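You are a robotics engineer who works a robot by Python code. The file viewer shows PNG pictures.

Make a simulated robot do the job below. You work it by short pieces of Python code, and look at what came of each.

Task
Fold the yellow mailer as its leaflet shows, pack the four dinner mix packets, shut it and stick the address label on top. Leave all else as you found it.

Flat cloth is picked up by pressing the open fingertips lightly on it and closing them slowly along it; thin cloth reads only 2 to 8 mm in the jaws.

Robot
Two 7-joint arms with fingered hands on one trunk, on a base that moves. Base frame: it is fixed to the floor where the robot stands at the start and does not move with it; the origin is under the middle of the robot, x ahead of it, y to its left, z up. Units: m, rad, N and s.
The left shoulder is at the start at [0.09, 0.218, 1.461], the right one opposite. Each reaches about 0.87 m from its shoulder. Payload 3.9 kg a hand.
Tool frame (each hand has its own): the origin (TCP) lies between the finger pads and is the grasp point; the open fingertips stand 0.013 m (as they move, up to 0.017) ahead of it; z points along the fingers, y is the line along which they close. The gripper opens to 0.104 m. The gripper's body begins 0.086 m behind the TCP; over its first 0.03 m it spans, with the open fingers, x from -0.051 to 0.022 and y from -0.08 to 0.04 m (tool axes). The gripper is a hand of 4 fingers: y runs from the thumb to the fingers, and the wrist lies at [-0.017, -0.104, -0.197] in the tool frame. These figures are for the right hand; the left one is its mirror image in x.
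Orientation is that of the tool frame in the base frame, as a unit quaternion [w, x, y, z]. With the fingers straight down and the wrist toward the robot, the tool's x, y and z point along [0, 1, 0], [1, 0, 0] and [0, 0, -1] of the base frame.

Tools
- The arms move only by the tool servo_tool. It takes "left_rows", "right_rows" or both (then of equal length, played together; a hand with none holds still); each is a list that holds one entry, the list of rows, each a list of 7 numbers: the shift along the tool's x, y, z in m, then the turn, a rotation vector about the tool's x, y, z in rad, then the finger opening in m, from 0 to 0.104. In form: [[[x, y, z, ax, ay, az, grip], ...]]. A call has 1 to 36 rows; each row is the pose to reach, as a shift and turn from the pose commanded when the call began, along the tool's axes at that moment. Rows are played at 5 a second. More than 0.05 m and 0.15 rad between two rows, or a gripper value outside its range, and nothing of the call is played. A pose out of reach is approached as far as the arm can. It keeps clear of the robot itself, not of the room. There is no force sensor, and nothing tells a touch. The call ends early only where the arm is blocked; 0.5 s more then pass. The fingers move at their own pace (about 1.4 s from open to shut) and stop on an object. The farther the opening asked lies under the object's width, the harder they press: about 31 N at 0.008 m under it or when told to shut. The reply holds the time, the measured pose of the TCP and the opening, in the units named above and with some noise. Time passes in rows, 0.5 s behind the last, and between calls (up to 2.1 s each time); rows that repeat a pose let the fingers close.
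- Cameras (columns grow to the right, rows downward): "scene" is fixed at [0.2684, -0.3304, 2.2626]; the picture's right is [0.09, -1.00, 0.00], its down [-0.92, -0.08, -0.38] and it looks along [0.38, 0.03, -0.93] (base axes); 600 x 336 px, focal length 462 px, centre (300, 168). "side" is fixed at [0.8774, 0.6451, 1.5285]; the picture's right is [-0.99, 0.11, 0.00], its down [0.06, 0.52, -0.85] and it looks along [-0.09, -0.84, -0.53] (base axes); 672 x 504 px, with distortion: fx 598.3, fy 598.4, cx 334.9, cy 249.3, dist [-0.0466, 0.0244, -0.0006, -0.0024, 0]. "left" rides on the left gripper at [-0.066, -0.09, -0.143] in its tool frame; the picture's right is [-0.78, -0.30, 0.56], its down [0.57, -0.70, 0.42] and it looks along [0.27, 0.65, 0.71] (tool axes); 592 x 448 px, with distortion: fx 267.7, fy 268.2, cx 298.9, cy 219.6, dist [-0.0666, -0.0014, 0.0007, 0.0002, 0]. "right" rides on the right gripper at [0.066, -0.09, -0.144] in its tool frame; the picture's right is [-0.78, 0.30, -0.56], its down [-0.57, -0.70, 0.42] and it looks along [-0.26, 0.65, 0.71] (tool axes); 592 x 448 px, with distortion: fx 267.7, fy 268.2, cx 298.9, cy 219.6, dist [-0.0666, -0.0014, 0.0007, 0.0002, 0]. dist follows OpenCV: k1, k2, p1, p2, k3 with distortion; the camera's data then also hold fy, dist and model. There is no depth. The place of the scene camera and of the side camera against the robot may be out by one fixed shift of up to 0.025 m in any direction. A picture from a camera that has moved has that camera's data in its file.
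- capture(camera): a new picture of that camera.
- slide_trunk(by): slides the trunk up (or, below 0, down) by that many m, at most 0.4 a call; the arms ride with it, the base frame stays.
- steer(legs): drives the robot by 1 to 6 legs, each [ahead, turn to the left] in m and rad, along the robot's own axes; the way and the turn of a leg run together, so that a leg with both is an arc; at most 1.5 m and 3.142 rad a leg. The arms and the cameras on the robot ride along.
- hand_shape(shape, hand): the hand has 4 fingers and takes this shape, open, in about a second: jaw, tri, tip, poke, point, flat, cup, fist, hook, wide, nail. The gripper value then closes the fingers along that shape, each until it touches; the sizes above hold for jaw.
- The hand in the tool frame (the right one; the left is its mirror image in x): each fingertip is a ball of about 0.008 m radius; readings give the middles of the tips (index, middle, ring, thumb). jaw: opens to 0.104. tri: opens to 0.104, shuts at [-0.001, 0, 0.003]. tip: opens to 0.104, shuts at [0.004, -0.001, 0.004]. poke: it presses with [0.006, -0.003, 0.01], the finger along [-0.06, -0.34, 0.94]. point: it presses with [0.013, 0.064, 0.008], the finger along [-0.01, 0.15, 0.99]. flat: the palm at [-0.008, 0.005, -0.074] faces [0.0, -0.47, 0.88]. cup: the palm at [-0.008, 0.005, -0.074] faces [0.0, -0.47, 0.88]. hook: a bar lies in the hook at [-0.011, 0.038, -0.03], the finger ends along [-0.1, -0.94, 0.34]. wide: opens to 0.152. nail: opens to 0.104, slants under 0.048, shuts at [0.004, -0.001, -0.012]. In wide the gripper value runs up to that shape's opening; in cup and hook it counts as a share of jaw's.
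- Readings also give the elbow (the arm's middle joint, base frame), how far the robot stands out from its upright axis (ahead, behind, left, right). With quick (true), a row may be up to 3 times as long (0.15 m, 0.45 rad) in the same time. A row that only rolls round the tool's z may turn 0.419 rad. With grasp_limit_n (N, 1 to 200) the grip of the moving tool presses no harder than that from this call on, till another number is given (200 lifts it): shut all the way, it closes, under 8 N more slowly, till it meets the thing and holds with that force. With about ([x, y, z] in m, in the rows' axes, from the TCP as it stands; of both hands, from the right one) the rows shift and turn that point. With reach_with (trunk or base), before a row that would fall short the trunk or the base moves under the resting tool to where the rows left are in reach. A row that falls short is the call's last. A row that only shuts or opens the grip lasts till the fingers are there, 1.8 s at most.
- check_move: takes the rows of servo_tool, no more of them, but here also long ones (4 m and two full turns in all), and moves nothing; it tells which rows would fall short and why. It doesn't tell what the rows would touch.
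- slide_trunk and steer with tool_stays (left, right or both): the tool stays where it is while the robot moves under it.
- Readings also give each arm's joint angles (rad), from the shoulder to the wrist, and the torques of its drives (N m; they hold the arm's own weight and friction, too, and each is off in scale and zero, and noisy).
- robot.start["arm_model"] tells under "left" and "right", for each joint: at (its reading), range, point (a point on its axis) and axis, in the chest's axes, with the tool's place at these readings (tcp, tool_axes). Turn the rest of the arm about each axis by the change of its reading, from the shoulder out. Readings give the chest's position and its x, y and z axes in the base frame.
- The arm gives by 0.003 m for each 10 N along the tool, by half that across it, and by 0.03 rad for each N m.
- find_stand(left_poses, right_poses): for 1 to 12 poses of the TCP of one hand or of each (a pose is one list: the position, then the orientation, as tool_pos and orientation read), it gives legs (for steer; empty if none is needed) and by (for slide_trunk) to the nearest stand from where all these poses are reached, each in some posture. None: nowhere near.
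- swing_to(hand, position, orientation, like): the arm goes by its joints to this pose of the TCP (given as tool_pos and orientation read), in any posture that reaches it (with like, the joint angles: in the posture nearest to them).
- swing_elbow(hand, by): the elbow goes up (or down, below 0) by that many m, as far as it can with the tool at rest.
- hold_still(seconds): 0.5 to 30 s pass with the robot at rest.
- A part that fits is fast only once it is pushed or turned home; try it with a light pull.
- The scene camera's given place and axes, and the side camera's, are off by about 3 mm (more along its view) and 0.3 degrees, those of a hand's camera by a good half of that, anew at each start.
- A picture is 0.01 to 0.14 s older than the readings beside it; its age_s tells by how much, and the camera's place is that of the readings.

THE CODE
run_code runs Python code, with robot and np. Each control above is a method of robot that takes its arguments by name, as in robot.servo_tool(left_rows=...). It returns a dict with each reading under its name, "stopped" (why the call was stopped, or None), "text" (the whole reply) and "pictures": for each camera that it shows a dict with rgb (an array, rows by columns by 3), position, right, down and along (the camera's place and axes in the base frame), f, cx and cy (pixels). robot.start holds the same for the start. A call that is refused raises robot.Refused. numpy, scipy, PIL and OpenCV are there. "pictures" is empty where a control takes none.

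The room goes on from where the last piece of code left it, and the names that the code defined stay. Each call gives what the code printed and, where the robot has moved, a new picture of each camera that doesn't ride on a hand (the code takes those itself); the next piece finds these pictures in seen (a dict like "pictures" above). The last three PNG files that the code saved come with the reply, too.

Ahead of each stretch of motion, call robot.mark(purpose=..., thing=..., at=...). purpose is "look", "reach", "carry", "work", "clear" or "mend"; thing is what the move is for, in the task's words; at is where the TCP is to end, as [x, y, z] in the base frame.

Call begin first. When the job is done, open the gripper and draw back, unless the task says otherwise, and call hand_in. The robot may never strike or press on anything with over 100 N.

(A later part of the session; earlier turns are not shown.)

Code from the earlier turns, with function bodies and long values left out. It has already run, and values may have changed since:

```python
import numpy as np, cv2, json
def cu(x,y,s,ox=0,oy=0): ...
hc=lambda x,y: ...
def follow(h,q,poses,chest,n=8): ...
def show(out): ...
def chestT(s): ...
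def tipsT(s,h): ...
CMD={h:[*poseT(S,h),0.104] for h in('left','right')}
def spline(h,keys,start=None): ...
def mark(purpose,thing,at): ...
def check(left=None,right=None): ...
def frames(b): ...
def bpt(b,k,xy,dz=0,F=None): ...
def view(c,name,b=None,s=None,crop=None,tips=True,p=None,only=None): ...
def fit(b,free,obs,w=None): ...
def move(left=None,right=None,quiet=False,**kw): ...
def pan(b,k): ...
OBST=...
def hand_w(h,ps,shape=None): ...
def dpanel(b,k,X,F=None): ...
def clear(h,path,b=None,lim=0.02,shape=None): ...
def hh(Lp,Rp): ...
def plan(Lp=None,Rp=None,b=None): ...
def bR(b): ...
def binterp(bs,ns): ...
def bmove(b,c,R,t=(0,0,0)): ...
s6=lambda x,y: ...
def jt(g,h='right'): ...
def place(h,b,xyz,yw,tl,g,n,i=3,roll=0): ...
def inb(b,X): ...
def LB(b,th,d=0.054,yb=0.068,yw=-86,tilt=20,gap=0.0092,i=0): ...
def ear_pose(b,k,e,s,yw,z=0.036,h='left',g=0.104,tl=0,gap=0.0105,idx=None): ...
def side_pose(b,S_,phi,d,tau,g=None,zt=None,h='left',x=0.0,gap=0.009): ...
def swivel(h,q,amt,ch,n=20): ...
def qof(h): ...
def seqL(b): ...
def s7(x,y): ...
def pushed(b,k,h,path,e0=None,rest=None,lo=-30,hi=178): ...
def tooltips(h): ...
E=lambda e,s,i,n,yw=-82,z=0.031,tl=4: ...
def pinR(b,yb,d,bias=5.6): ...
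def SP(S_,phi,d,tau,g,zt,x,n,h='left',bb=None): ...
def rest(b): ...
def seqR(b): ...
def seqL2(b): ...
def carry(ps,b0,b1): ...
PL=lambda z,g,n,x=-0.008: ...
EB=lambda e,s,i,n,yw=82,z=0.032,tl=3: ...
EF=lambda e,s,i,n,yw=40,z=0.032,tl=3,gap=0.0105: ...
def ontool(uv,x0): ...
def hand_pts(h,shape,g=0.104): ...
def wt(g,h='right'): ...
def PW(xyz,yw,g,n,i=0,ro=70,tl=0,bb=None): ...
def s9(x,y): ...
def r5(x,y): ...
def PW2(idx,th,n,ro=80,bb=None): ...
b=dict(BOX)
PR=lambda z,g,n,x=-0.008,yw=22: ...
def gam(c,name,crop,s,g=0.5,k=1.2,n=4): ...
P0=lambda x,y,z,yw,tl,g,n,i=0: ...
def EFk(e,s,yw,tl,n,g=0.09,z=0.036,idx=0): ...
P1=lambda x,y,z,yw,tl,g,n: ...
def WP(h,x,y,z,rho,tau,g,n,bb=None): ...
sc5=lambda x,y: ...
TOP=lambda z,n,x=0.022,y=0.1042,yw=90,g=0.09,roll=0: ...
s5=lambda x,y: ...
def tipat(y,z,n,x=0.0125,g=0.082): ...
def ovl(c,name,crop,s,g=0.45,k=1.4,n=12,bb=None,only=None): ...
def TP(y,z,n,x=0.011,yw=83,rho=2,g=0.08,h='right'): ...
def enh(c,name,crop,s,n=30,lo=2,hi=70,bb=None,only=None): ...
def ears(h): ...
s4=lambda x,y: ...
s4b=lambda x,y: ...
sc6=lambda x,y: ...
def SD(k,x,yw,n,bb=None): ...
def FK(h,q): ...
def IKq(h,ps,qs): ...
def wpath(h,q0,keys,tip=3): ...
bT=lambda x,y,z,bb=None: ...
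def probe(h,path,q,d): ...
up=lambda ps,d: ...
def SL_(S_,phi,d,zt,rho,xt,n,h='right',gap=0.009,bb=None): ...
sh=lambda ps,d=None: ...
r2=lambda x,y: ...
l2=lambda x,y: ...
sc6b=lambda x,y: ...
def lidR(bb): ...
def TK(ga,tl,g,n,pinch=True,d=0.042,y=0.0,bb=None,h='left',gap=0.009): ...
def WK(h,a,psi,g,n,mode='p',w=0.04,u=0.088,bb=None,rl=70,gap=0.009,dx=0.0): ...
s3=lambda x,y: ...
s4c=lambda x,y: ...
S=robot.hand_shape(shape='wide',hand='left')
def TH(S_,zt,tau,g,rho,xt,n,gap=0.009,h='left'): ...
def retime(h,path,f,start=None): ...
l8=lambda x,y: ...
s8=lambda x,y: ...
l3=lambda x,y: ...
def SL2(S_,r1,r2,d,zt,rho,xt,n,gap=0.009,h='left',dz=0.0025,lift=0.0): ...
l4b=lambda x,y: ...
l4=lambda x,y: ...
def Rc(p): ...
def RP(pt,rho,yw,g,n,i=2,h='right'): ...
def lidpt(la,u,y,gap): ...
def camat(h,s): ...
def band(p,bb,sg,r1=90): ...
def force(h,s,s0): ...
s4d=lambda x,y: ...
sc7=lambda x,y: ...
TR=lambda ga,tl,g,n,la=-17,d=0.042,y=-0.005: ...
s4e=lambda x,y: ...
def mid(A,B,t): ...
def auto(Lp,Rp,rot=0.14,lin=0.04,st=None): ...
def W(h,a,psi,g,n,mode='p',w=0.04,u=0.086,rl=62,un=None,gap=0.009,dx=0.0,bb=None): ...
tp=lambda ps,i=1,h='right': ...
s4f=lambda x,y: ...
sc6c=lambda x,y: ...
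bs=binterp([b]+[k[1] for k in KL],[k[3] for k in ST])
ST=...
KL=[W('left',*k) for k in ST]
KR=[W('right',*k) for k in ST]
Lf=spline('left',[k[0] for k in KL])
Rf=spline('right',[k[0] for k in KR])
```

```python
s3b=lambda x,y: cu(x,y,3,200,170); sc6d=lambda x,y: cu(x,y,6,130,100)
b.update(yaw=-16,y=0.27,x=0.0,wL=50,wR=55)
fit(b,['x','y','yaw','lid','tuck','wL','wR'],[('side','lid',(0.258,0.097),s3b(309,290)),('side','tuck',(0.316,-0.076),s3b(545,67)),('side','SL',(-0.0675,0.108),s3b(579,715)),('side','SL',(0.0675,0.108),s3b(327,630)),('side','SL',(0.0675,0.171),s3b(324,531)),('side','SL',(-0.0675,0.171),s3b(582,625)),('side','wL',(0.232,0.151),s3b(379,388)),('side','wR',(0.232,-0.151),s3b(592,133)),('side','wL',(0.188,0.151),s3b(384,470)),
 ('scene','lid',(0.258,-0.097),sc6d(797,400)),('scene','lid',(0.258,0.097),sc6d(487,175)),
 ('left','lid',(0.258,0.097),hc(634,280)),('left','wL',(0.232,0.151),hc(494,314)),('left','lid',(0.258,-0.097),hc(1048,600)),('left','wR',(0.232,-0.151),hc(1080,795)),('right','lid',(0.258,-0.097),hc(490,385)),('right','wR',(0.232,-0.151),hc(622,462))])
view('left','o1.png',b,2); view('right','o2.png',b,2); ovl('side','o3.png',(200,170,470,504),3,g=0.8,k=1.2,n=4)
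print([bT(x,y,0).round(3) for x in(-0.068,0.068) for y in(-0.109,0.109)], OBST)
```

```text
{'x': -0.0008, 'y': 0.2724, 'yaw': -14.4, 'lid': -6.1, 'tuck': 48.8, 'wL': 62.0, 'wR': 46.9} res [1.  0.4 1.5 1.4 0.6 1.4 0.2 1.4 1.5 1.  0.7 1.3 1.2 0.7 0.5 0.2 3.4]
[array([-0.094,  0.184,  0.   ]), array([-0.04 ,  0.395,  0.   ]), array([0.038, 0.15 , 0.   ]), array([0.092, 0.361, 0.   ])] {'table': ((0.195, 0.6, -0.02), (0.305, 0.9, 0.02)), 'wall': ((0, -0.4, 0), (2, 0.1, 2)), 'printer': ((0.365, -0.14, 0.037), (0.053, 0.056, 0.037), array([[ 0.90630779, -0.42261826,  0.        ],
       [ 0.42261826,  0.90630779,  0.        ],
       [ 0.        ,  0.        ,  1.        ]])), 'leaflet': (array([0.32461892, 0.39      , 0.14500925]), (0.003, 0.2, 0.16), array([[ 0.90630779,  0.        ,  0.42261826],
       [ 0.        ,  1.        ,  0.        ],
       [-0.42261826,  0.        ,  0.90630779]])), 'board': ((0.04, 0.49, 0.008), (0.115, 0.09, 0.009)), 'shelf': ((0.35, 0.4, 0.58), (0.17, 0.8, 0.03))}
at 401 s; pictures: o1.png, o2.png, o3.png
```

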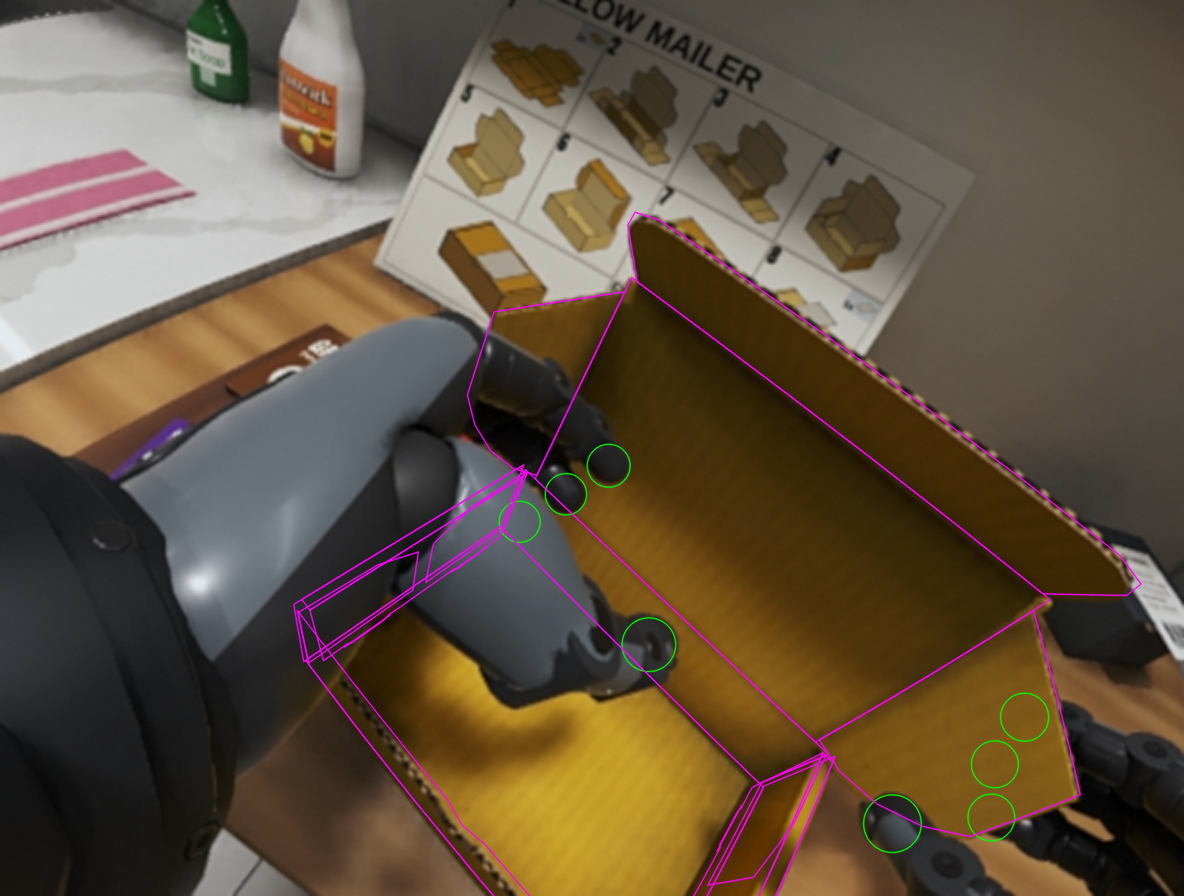

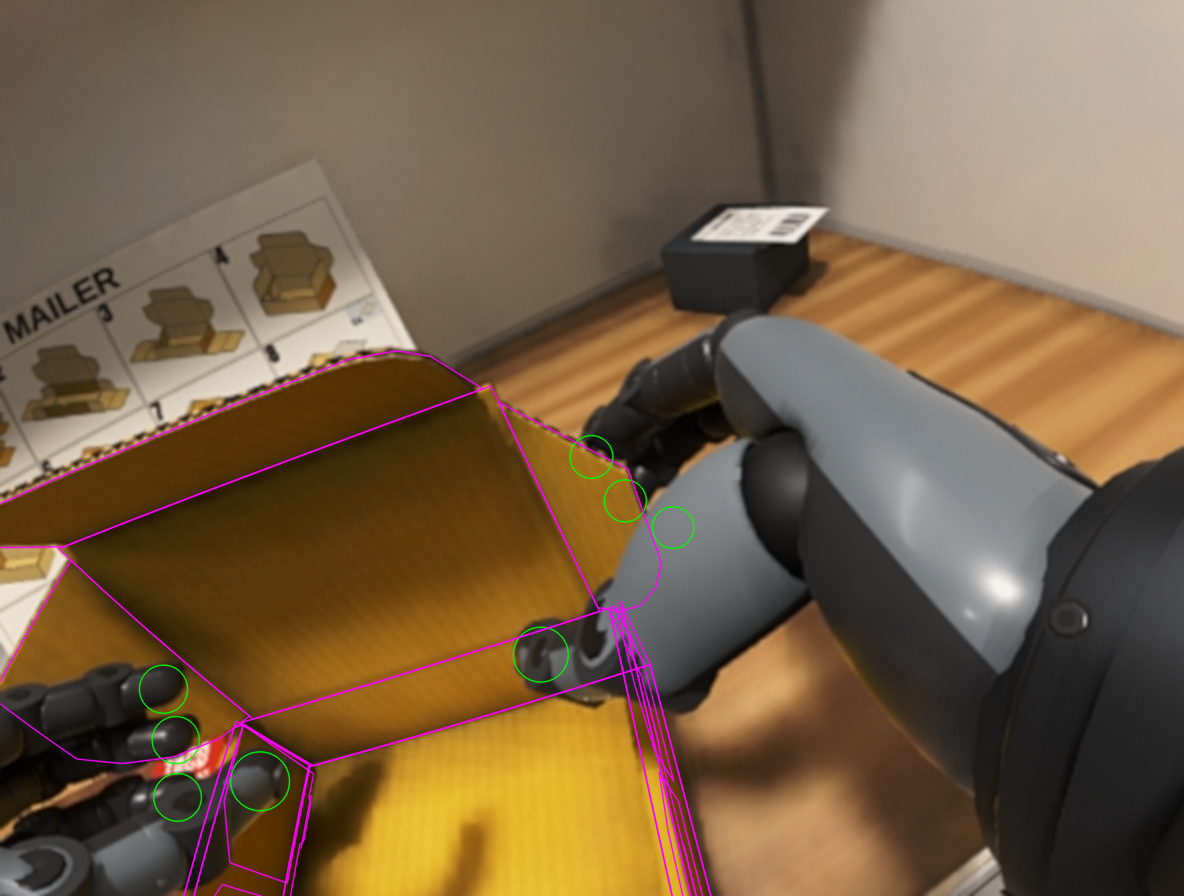

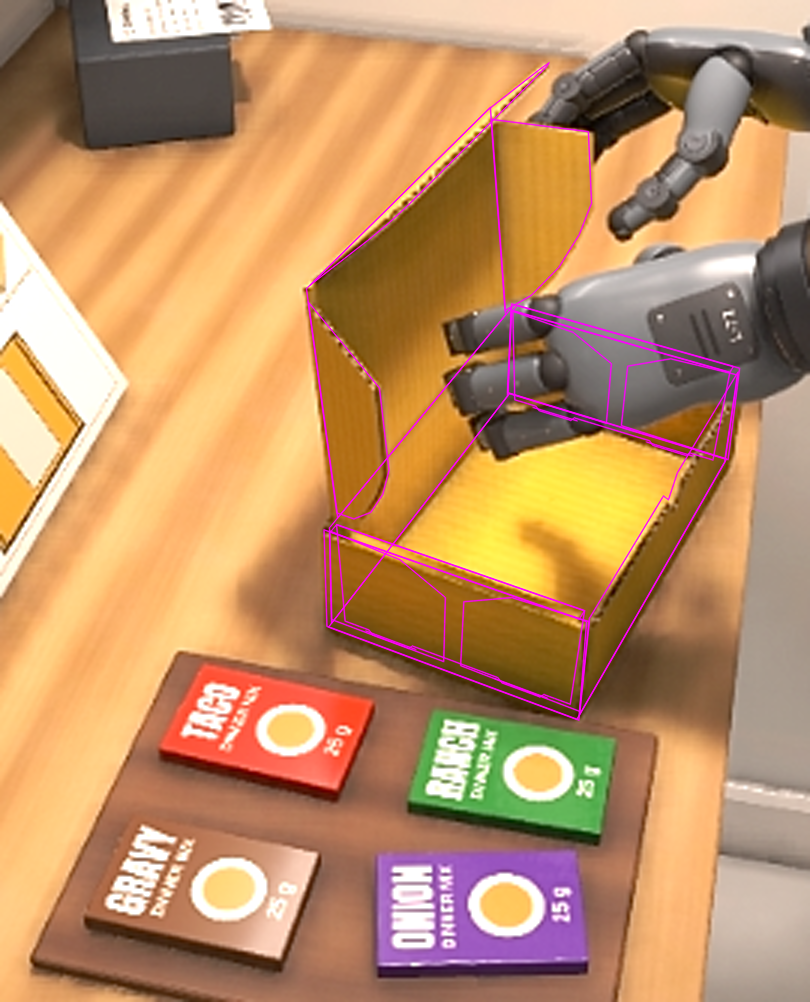

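```python
def tips_lid(h,ps,bb):
    Rl=lidR(bb); hl=pan(bb,'lid')[0]; sg=1 if h=='left' else -1
    return ((ps[0]+jt(ps[2],h)@ps[1].T-hl)@Rl*np.array([1,sg,1])-np.array([0,0.097,0])).round(3)
for h in('left','right'):
    k_='wL' if h=='left' else 'wR'
    for a,psi,g in [(47,-10,0.07),(47,0,0.07),(62,5,0.07),(90,-8,0.045),(115,-12,None),(140,-12,None),(172,-3,None)]:
        ps,bb=W(h,a,psi,g,1,'t',0.038,un=0 if h=='left' else 6)
        N_,X_,r_=hand_w(h,ps); d_=dpanel(bb,k_,X_,frames(bb))-r_; o_=np.argsort(d_)[:3]
        d2=dpanel(bb,'lid',X_,frames(bb))-r_; o2=np.argsort(d2)[:3]
        q=IKq(h,ps,np.array([0.66,0.9,-1.07,1.76,0.83,-0.3,1.6]) if h=='left' else np.array([0.18,1.18,-0.65,1.5,-0.48,0.4,2.7]))
        print(h,a,psi,round(ps[2],3),[(N_[i],round(d_[i]*1000)) for i in o_],[(N_[i],round(d2[i]*1000)) for i in o2],tips_lid(h,ps,bb)[[0,1,3],:2].tolist(),q.round(2))
```

```text
left 47 -10 0.07 [('ttip', 0), ('td', 10), ('tm', 22)] [('ttip', 30), ('td', 43), ('itip', 54)] [[0.062, 0.011], [0.064, 0.021], [-0.022, 0.032]] [ 0.87  0.9  -1.26  1.71  1.13 -0.17  1.22]
left 47 0 0.07 [('ttip', 0), ('td', 8), ('tm', 18)] [('ttip', 30), ('td', 44), ('tm', 59)] [[0.064, 0.026], [0.064, 0.036], [-0.022, 0.032]] [ 0.84  0.7  -0.87  1.24  2.05 -0.69  0.2 ]
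left 62 5 0.07 [('ttip', 0), ('td', 10), ('tm', 22)] [('ttip', 30), ('td', 43), ('itip', 54)] [[0.057, 0.026], [0.056, 0.036], [-0.029, 0.026]] [ 0.83  0.8  -0.98  1.41  1.99 -0.5   0.37]
left 90 -8 0.045 [('ttip', 0), ('itip', 13), ('mtip', 14)] [('itip', 12), ('mtip', 14), ('rtip', 21)] [[0.022, -0.005], [0.023, 0.004], [-0.038, 0.009]] [ 1.05  0.97 -1.46  1.76  1.43 -0.1   1.08]
left 115 -12 0.032 [('ttip', 0), ('rtip', 3), ('mtip', 8)] [('itip', -1), ('mtip', 1), ('rtip', 3)] [[0.008, -0.023], [0.01, -0.014], [-0.038, -0.008]] [ 0.86  0.92 -1.27  1.8   1.13 -0.2   1.21]
left 140 -12 0.025 [('ttip', 0), ('rtip', 10), ('mtip', 16)] [('itip', -1), ('mtip', 1), ('rtip', 3)] [[0.008, -0.037], [0.01, -0.028], [-0.031, -0.023]] [ 1.09  0.92 -1.5   1.76  1.43 -0.09  1.08]
left 172 -3 0.007 [('ttip', 0), ('rtip', 3), ('mtip', 5)] [('itip', 0), ('mtip', 0), ('rtip', 1)] [[0.009, -0.042], [0.009, -0.033], [-0.014, -0.036]] [ 0.86  0.72 -1.    1.43  1.99 -0.55  0.34]
right 47 -10 0.07 [('ttip', 0), ('td', 10), ('tm', 22)] [('ttip', 30), ('td', 44), ('itip', 51)] [[0.06, 0.007], [0.064, 0.016], [-0.022, 0.032]] [ 0.22  1.09 -0.67  1.51 -0.48  0.45  2.66]
right 47 0 0.07 [('ttip', 0), ('td', 8), ('tm', 19)] [('ttip', 30), ('td', 44), ('itip', 57)] [[0.063, 0.021], [0.065, 0.031], [-0.022, 0.032]] [ 0.12  1.11 -0.62  1.65 -0.5   0.21  2.71]
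right 62 5 0.07 [('ttip', 0), ('td', 10), ('tm', 22)] [('ttip', 30), ('td', 44), ('itip', 51)] [[0.056, 0.022], [0.057, 0.032], [-0.029, 0.026]] [ 0.07  1.12 -0.62  1.74 -0.51  0.06  2.74]
right 90 -8 0.045 [('ttip', 0), ('itip', 12), ('mtip', 14)] [('itip', 11), ('mtip', 14), ('rtip', 21)] [[0.02, -0.008], [0.023, 0.001], [-0.038, 0.009]] [ 0.15  1.11 -0.66  1.66 -0.51  0.31  2.69]
right 115 -12 0.033 [('ttip', 0), ('rtip', 7), ('mtip', 11)] [('itip', -2), ('mtip', 2), ('rtip', 6)] [[0.007, -0.026], [0.011, -0.017], [-0.038, -0.008]] [ 0.2   1.09 -0.71  1.63 -0.53  0.36  2.69]
right 140 -12 0.026 [('ttip', 0), ('rtip', 14), ('td', 17)] [('itip', -2), ('mtip', 2), ('rtip', 6)] [[0.007, -0.039], [0.011, -0.031], [-0.031, -0.023]] [ 0.24  1.07 -0.74  1.61 -0.54  0.34  2.71]
right 172 -3 0.007 [('ttip', 0), ('itip', 5), ('mtip', 6)] [('itip', -1), ('mtip', 1), ('rtip', 4)] [[0.008, -0.043], [0.01, -0.035], [-0.014, -0.036]] [ 0.23  1.07 -0.77  1.7  -0.56  0.1   2.78]
at 401 s; pictures: none, as the robot has not moved
```

```python
pl,Rl_,gl=CMD['left'][:3]; pr,Rr,gr=CMD['right'][:3]
WL=lambda a,psi,g,n,bb=None,**k: W('left',a,psi,g,n,'t',k.pop('w',0.038),u=0.083,rl=50,un=0,bb=bb,**k)
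WR=lambda a,psi,g,n,bb=None,**k: W('right',a,psi,g,n,'t',k.pop('w',0.038),u=0.083,rl=56,un=5,bb=bb,**k)
sL=WL(62,0,0.066,3,gap=0.015)[0]; sR=WR(47,-9,0.066,3,gap=0.015)[0]
print(sL[0],sR[0],bpt(b,'wL',(0.21,0.151)),bpt(b,'wR',(0.21,-0.151)))
Lk=[(np.array([-0.008,0.365,0.158]),mid(Rl_,sL[1],0.3),0.056,4),(np.array([0.045,0.44,0.158]),mid(Rl_,sL[1],0.8),0.066,4),(sL[0]+np.array([0.002,0.018,0.003]),sL[1],0.066,2),(sL[0],sL[1],0.066,2)]
Rk=[(np.array([-0.012,0.112,0.152]),mid(Rr,sR[1],0.3),0.058,4),(np.array([0.022,0.072,0.152]),mid(Rr,sR[1],0.8),0.066,4),(sR[0]+np.array([-0.002,-0.014,0.002]),sR[1],0.066,2),(sR[0],sR[1],0.066,2)]
Lp,Rp=auto(spline('left',Lk),spline('right',Rk))
b1=dict(b,y=0.268,yaw=-13.5); b2=dict(b,y=0.262,yaw=-12)
KL=[WL(64,0,0.06,2),WL(92,-3,0.044,4,b1),WL(118,-7,None,3,b2)]; KR=[WR(49,-9,0.06,2),WR(84,-10,0.044,4,b1),WR(118,-11,None,3,b2)]
Lf=spline('left',[k[0] for k in KL],start=Lp[-1]); Rf=spline('right',[k[0] for k in KR],start=Rp[-1])
bs=binterp([b]+[dict(kl[1],wR=kr[1]['wR']) for kl,kr in zip(KL,KR)],[k[0][3] for k in KL])
check(Lp+Lf,Rp+Rf); clear('left',Lp,b); clear('right',Rp[1:],b); clear('left',Lf,bs); clear('right',Rf,bs); hh(Lp+Lf,Rp+Rf)
show(follow('left',np.array(S['left_joint angles']),[x[:2] for x in Lp+Lf],chestT(S),2)[::2]); print()
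show(follow('right',np.array(S['right_joint angles']),[x[:2] for x in Rp+Rf],chestT(S),2)[::2])
```

```text
[0.11774814 0.37554369 0.14669703] [0.06217428 0.12514717 0.14866431] [0.05579806 0.38418333 0.14993551] [1.93388520e-05 1.33899718e-01 1.49093458e-01]
left n 22 steps [0.037 0.127]
  err 0.000 ymin 0.36 marg 0.38
  q [ 1.    0.85 -1.2   1.56  1.86 -0.49  0.49] err 0.000 elb [-0.23  0.71  0.38] wr [0.04 0.52 0.27] ymin 0.48 marg 0.95 j4
right n 22 steps [0.023 0.089]
  err 0.000 ymin -0.18 marg 0.33
  q [ 0.35  1.22 -0.9   1.66 -0.44  0.3   2.67] err 0.000 elb [-0.35 -0.16  0.36] wr [-0.05 -0.01  0.25] ymin -0.16 marg 0.33 j7
every row is in reach
left 
  left near: wL 6mm(ttip@12)
  right near: wR 6mm(ttip@11)
  left near: wL -2mm(ttip@2), lid -1mm(itip@8)
  right near: wR -2mm(ttip@3), lid -2mm(itip@8)
  hand-hand (np.float64(0.088), 'ttip', 'ttip', 0)
  q [ 0.1   0.28 -0.88  1.93 -0.53 -1.05  2.16] err 0.000 elb [-0.42  0.6   0.18] wr [-0.18  0.37  0.26] ymin 0.36 marg 0.59 j4
  q [ 0.08  0.48 -0.82  2.07 -0.3  -0.93  2.02] err 0.000 elb [-0.43  0.66  0.2 ] wr [-0.18  0.43  0.27] ymin 0.40 marg 0.45 j4
  q [ 0.12  0.74 -0.75  2.14  0.05 -0.75  1.86] err 0.000 elb [-0.42  0.72  0.24] wr [-0.16  0.5   0.27] ymin 0.46 marg 0.38 j4
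  q [ 0.35  1.07 -0.84  2.06  0.61 -0.45  1.6 ] err 0.000 elb [-0.37  0.78  0.32] wr [-0.1   0.57  0.28] ymin 0.53 marg 0.46 j4
  q [ 0.91  1.17 -1.26  1.83  1.63 -0.28  0.82] err 0.000 elb [-0.29  0.78  0.41] wr [-0.01  0.6   0.28] ymin 0.57 marg 0.69 j4
  q [ 0.97  0.85 -1.1   1.4   1.94 -0.59  0.36] err 0.000 elb [-0.24  0.71  0.38] wr [0.07 0.57 0.27] ymin 0.53 marg 0.92 j5
  q [ 0.98  0.83 -1.13  1.41  1.91 -0.55  0.41] err 0.000 elb [-0.23  0.71  0.38] wr [0.07 0.55 0.27] ymin 0.51 marg 0.95 j5
  q [ 0.98  0.85 -1.16  1.46  1.89 -0.52  0.45] err 0.000 elb [-0.23  0.71  0.38] wr [0.06 0.55 0.27] ymin 0.51 marg 0.98 j5
  q [ 0.98  0.87 -1.17  1.51  1.87 -0.5   0.48] err 0.000 elb [-0.24  0.72  0.38] wr [0.05 0.54 0.27] ymin 0.50 marg 1.00 j5
  q [ 0.98  0.87 -1.18  1.54  1.86 -0.49  0.49] err 0.000 elb [-0.24  0.72  0.38] wr [0.05 0.54 0.27] ymin 0.49 marg 0.97 j4
  q [ 0.99  0.85 -1.19  1.56  1.85 -0.5   0.49] err 0.000 elb [-0.23  0.71  0.38] wr [0.04 0.52 0.27] ymin 0.48 marg 0.95 j4

  q [-0.12  0.99 -0.68  2.15 -0.51 -0.78  2.54] err 0.000 elb [-0.45 -0.13  0.29] wr [-0.2   0.1   0.24] ymin -0.13 marg 0.37 j4
  q [-0.21  1.12 -0.58  2.14 -0.48 -0.56  2.59] err 0.000 elb [-0.46 -0.16  0.32] wr [-0.2   0.05  0.25] ymin -0.16 marg 0.37 j4
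  q [-0.26  1.21 -0.47  2.07 -0.45 -0.29  2.61] err 0.000 elb [-0.47 -0.17  0.35] wr [-0.18  0.    0.25] ymin -0.17 marg 0.39 j7
  q [-0.19  1.27 -0.46  1.91 -0.38  0.02  2.59] err 0.000 elb [-0.45 -0.18  0.36] wr [-0.15 -0.05  0.25] ymin -0.18 marg 0.41 j7
  q [ 0.04  1.3  -0.62  1.72 -0.35  0.26  2.59] err 0.000 elb [-0.41 -0.17  0.37] wr [-0.1  -0.08  0.25] ymin -0.18 marg 0.41 j7
  q [ 0.29  1.24 -0.81  1.58 -0.39  0.36  2.64] err 0.000 elb [-0.36 -0.16  0.36] wr [-0.05 -0.06  0.25] ymin -0.16 marg 0.36 j7
  q [ 0.32  1.22 -0.84  1.58 -0.41  0.33  2.66] err 0.000 elb [-0.35 -0.16  0.36] wr [-0.05 -0.04  0.24] ymin -0.16 marg 0.35 j7
  q [ 0.3   1.23 -0.83  1.62 -0.41  0.3   2.66] err 0.000 elb [-0.36 -0.16  0.36] wr [-0.05 -0.04  0.24] ymin -0.16 marg 0.34 j7
  q [ 0.29  1.24 -0.83  1.66 -0.42  0.29  2.66] err 0.000 elb [-0.36 -0.16  0.36] wr [-0.06 -0.03  0.25] ymin -0.16 marg 0.34 j7
  q [ 0.29  1.24 -0.84  1.68 -0.43  0.29  2.66] err 0.000 elb [-0.36 -0.16  0.36] wr [-0.06 -0.02  0.25] ymin -0.16 marg 0.34 j7
  q [ 0.34  1.22 -0.88  1.66 -0.44  0.3   2.67] err 0.000 elb [-0.35 -0.16  0.36] wr [-0.06 -0.01  0.25] ymin -0.16 marg 0.33 j7
at 401 s; pictures: scene, side
```

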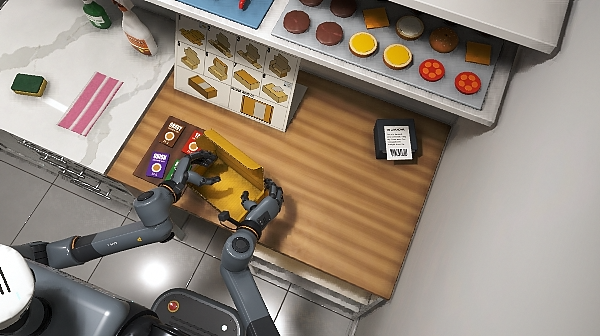

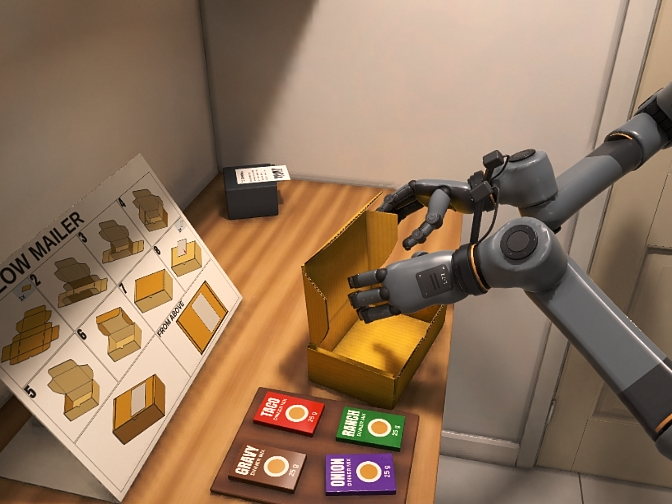

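```python
c=[clear('left',Lp[:-2],b),clear('right',Rp[1:-2],b)]
if min([v[0] for x in c for v in x.values()]+[1])>0.005:
    mark('mend','yellow mailer: lid wings, grip anew after the slip',Rp[-1][0])
    r=move(Lp,Rp)
    view('left','o1.png',b,2); view('right','o2.png',b,2)
    ovl('scene','o3.png',(150,95,320,245),6,g=0.8,k=1.2,n=4)
```

```text
left near: wL 14mm(itip@5)
  right near: wR 9mm(itip@0)
t 405.0 stopped None chest [-0.528  0.318  0.461]
left wide [0.1159 0.3763 0.148 ] [-14.5  -5.6 -50. ] w 0.0635 dev [-1.8  0.7  1.3] [-0.1 -0.2 -0.1] elb [-0.24  0.71  0.37] q [0.948, 0.822, -1.087, 1.424, 1.859, -0.571, 0.422]
   tips [[0.1522, 0.3573, 0.1494], [0.1541, 0.3697, 0.1327], [0.1591, 0.3873, 0.1187], [0.0765, 0.3839, 0.1504]]
right wide [0.0621 0.123  0.1491] [-2.6 -1.7 56.8] w 0.0647 dev [-0.1 -2.1  0.4] [-0.3  0.1  0.1] elb [-0.35 -0.16  0.37] q [0.354, 1.26, -0.904, 1.618, -0.284, 0.3, 2.567]
   tips [[0.1024, 0.1304, 0.1539], [0.1024, 0.1185, 0.1365], [0.101, 0.1035, 0.1192], [0.0206, 0.1277, 0.1491]]
at 405 s; pictures: scene, side, o1.png, o2.png, o3.png
```

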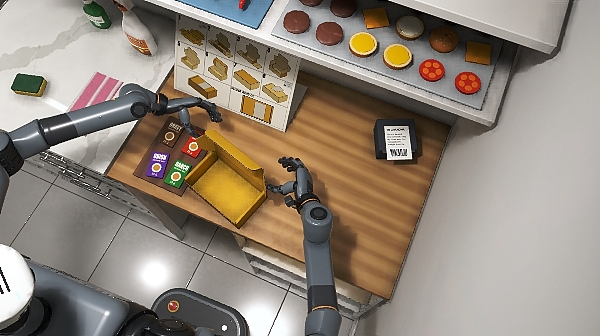

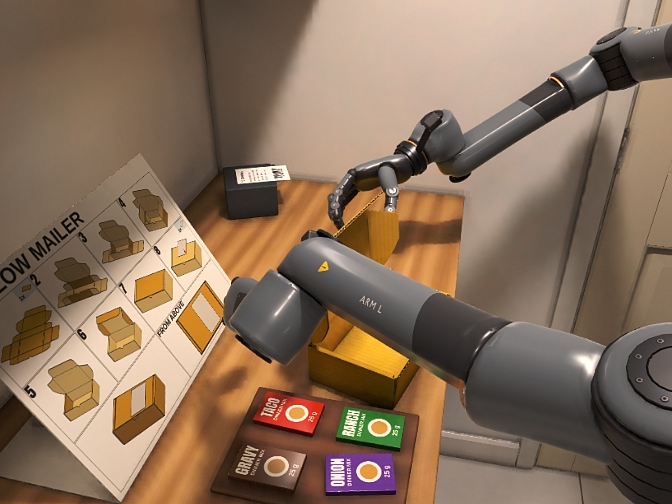

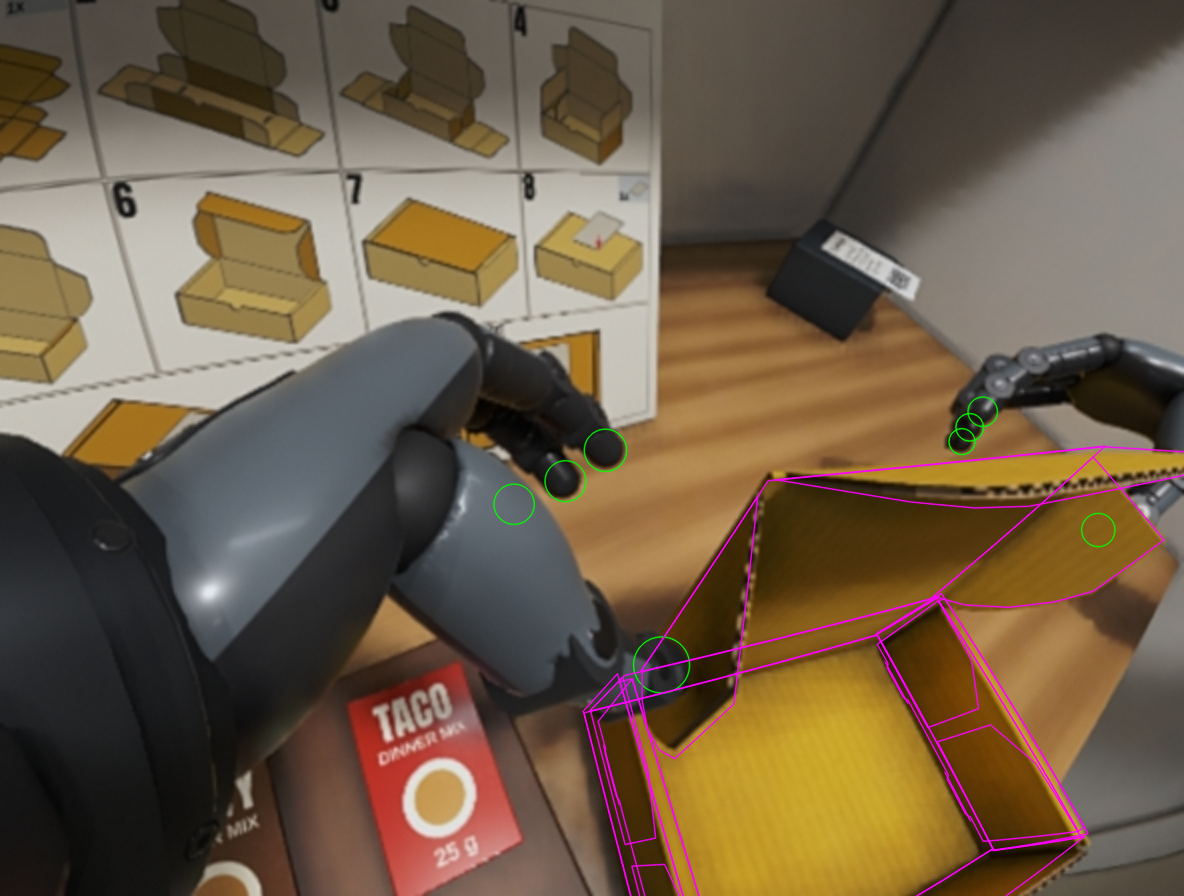

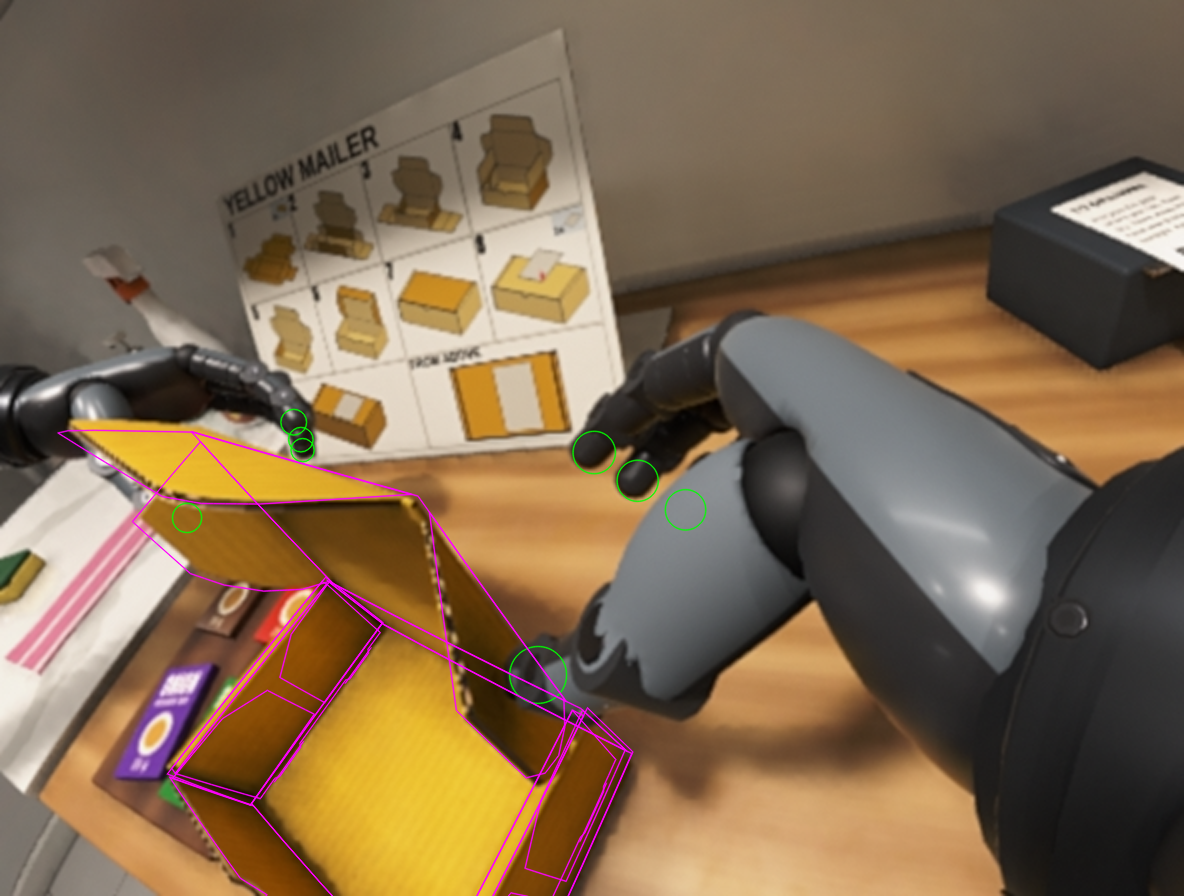

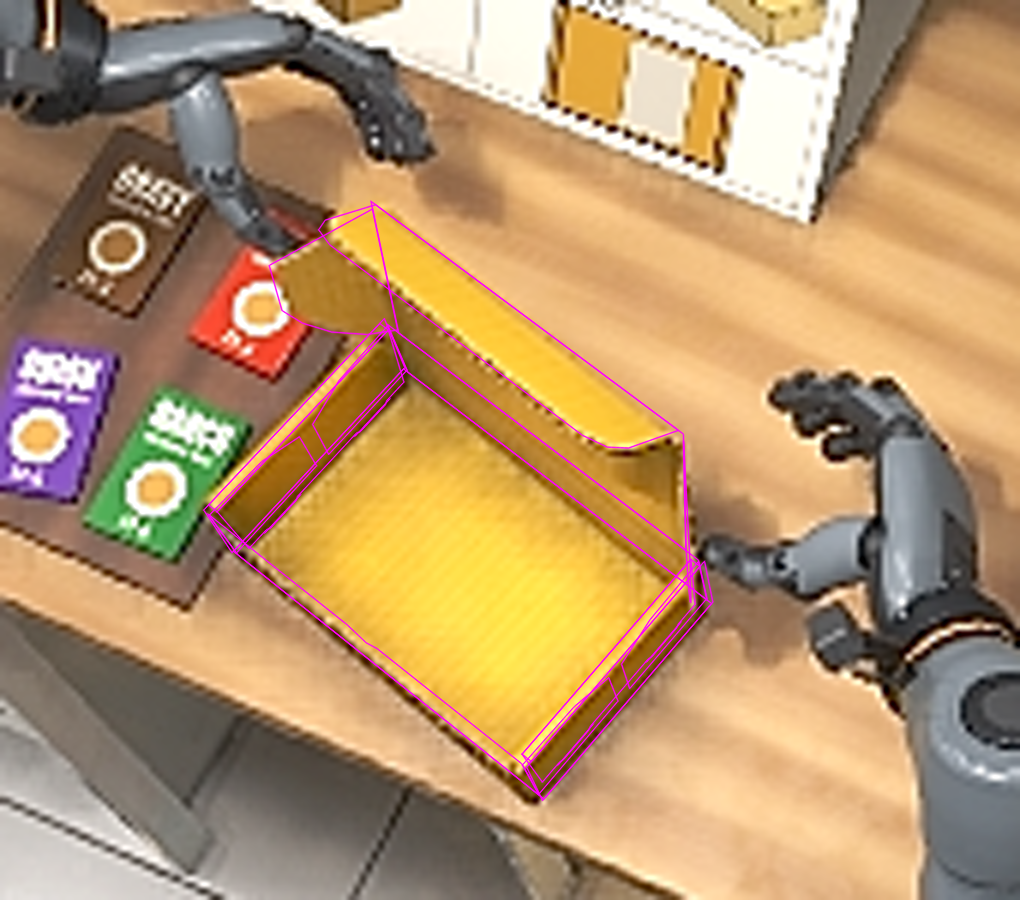

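```python
b.update(x=-0.0015,y=0.2728,yaw=-14.5)
b1=dict(b,y=0.270,yaw=-14); b2=dict(b,y=0.267,yaw=-13)
KL=[WL(64,0,0.06,2),WL(88,-3,0.046,3,b1),WL(112,-7,0.037,3,b2)]; KR=[WR(49,-9,0.06,2),WR(78,-10,0.046,3,b1),WR(108,-11,0.037,3,b2)]
Lf=spline('left',[k[0] for k in KL]); Rf=spline('right',[k[0] for k in KR])
mark('work','yellow mailer: lid wings',Rf[-1][0])
r=move(Lf,Rf)
b.update(b2); b.update(wL=108,wR=102)
view('left','o1.png',b,2); view('right','o2.png',b,2)
ovl('scene','o3.png',(150,95,320,245),6,g=0.8,k=1.2,n=4)
```

```text
t 407.2 stopped None chest [-0.528  0.318  0.461]
left wide [0.0781 0.3403 0.1495] [-19.9  -5.6 -50.4] w 0.0362 dev [-1.7  0.1 -0.3] [ 0.2 -0.3  0.1] elb [-0.24  0.71  0.37] q [0.955, 0.836, -1.129, 1.541, 1.843, -0.555, 0.449]
   tips [[0.1005, 0.3231, 0.1508], [0.1034, 0.3357, 0.1359], [0.108, 0.352, 0.1224], [0.0515, 0.3471, 0.1507]]
right wide [0.0382 0.1665 0.1516] [ 0.8 -1.8 56.8] w 0.037 dev [-0.8  0.6  0. ] [-0.5  0.2  0. ] elb [-0.35 -0.16  0.37] q [0.374, 1.267, -0.953, 1.717, -0.314, 0.241, 2.58]
   tips [[0.0632, 0.1753, 0.1559], [0.0636, 0.1639, 0.1399], [0.0632, 0.1502, 0.1227], [0.0111, 0.1676, 0.1516]]
at 407 s; pictures: scene, side, o1.png, o2.png, o3.png
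```

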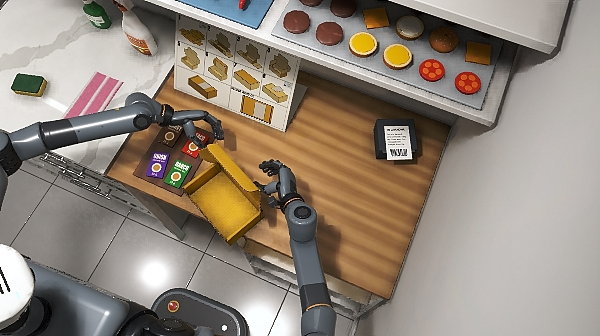

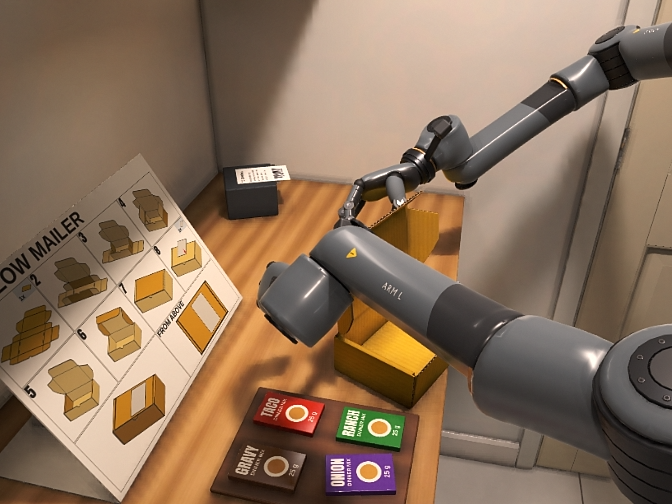

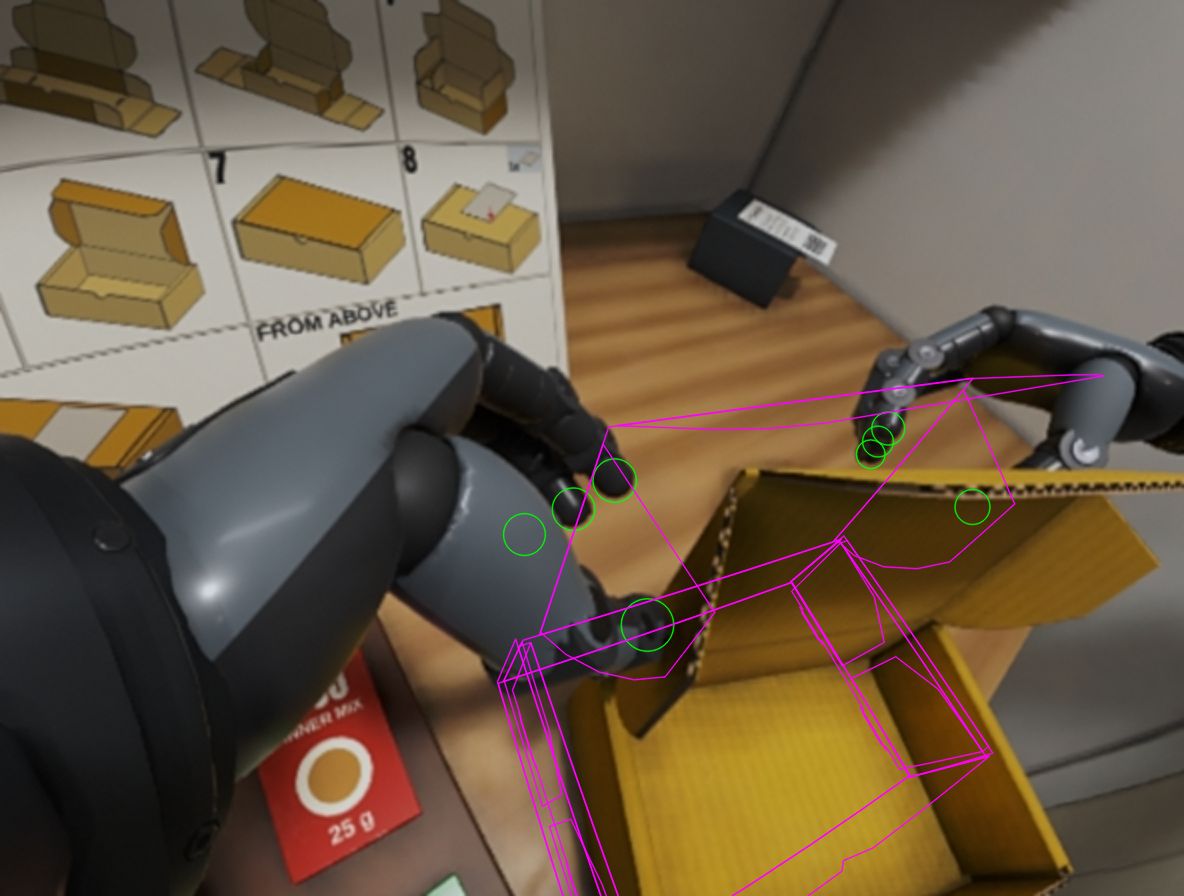

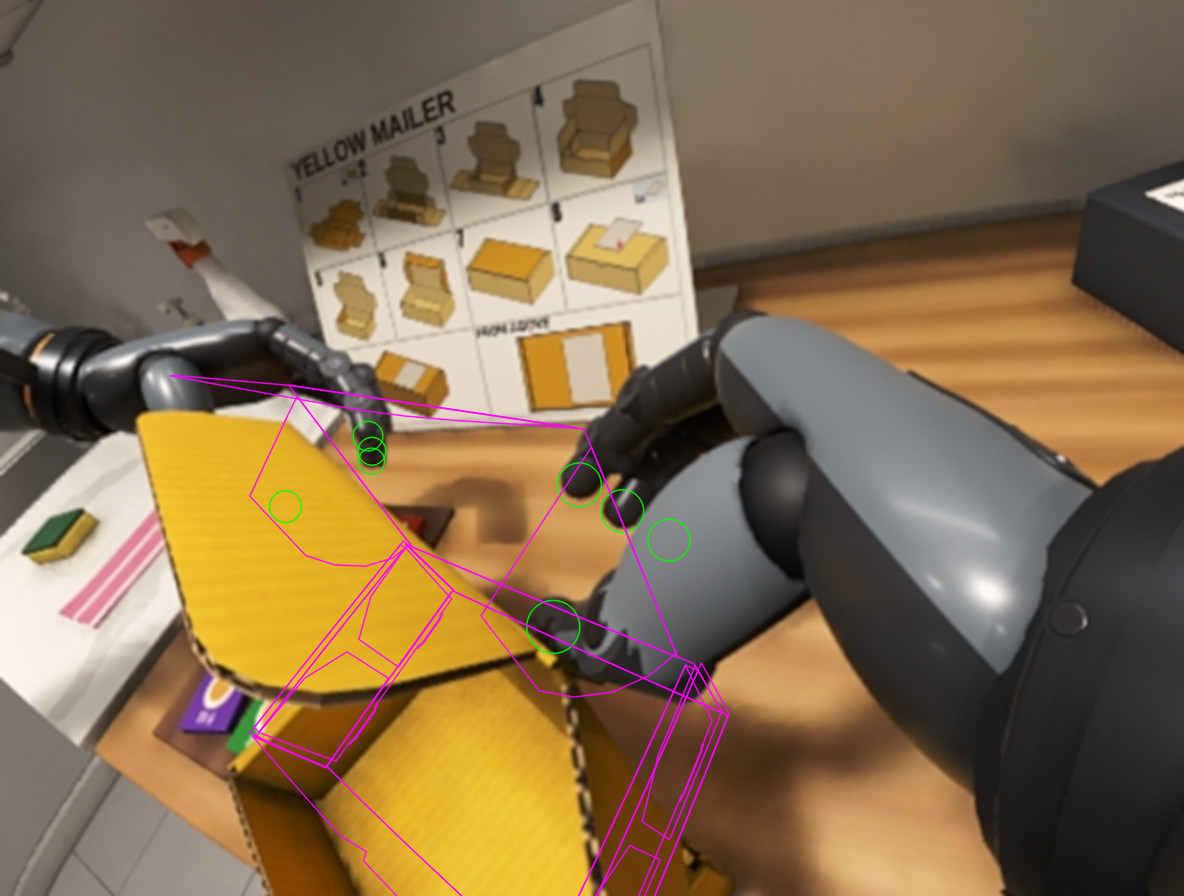

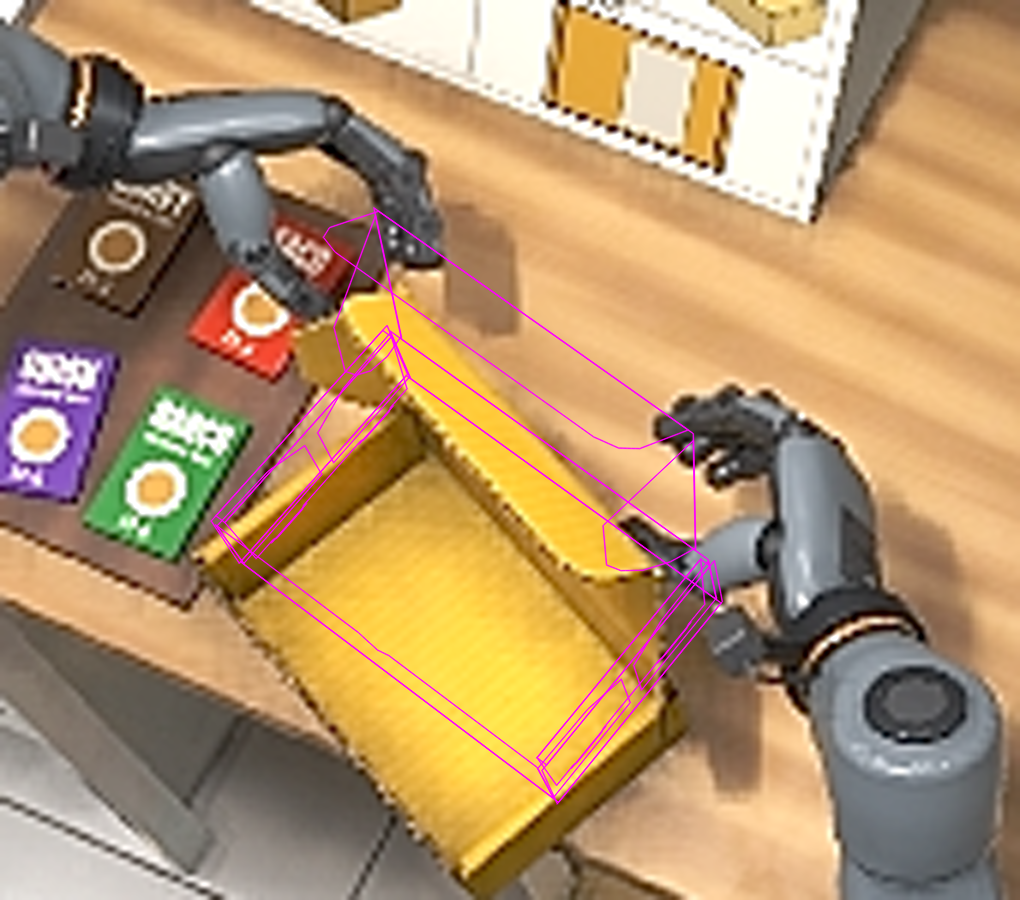

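```python
sc6e=lambda x,y: cu(x,y,6,150,95)
b.update(x=-0.05,y=0.24,yaw=-27,wL=62,wR=47)
fit(b,['x','y','yaw','lid','tuck','wL','wR'],[('scene','SL',(-0.0675,0.171),sc6e(196,553)),('scene','SR',(-0.0675,-0.108),sc6e(478,897)),('scene','SR',(0.0675,-0.108),sc6e(688,728)),('scene','lid',(0.258,0.097),sc6e(405,288)),('scene','wL',(0.232,0.151),sc6e(297,334)),
 ('left','lid',(0.258,0.097),hc(745,470)),('left','wL',(0.232,0.151),hc(695,682)),('left','wL',(0.188,0.151),hc(642,736)),('left','wR',(0.232,-0.151),hc(1158,565)),('left','SR',(0.0675,-0.171),hc(945,625)),('left','SR',(-0.0675,-0.171),hc(1068,866)),('right','lid',(0.258,-0.097),hc(545,657)),('right','SL',(-0.0675,0.171),hc(230,770)),('right','tuck',(0.316,0.076),hc(138,425))])
view('left','o1.png',b,2); ovl('side','o2.png',(200,170,500,504),3,g=0.8,k=1.2,n=4); ovl('scene','o3.png',(150,110,320,265),6,g=0.8,k=1.2,n=4)
print([bT(x,y,0).round(3) for x in(-0.068,0.068) for y in(-0.109,0.109)])
print(inb(b,tipsT(S,'left')).round(3),inb(b,tipsT(S,'right')).round(3))
clear('left',[CMD['left']],b); clear('right',[CMD['right']],b)
```

```text
{'x': -0.045, 'y': 0.2596, 'yaw': -24.4, 'lid': -6.3, 'tuck': 48.1, 'wL': 64.4, 'wR': 42.5} res [0.2 0.6 0.3 1.3 1.2 2.3 0.7 1.2 1.  5.5 1.  4.2 1.1 3.4]
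[array([-0.152,  0.188,  0.   ]), array([-0.062,  0.387,  0.   ]), array([-0.028,  0.132,  0.   ]), array([0.062, 0.331, 0.   ])]
[[0.106 0.118 0.151]
 [0.104 0.131 0.136]
 [0.101 0.147 0.122]
 [0.052 0.119 0.151]] [[ 0.133 -0.032  0.156]
 [ 0.138 -0.042  0.14 ]
 [ 0.144 -0.055  0.123]
 [ 0.089 -0.061  0.152]]
  left near: wL 3mm(ttip@0)
  right near: lid -4mm(tm@0), tuck 8mm(tm@0), wR -4mm(tm@0)
at 407 s; pictures: o1.png, o2.png, o3.png
```

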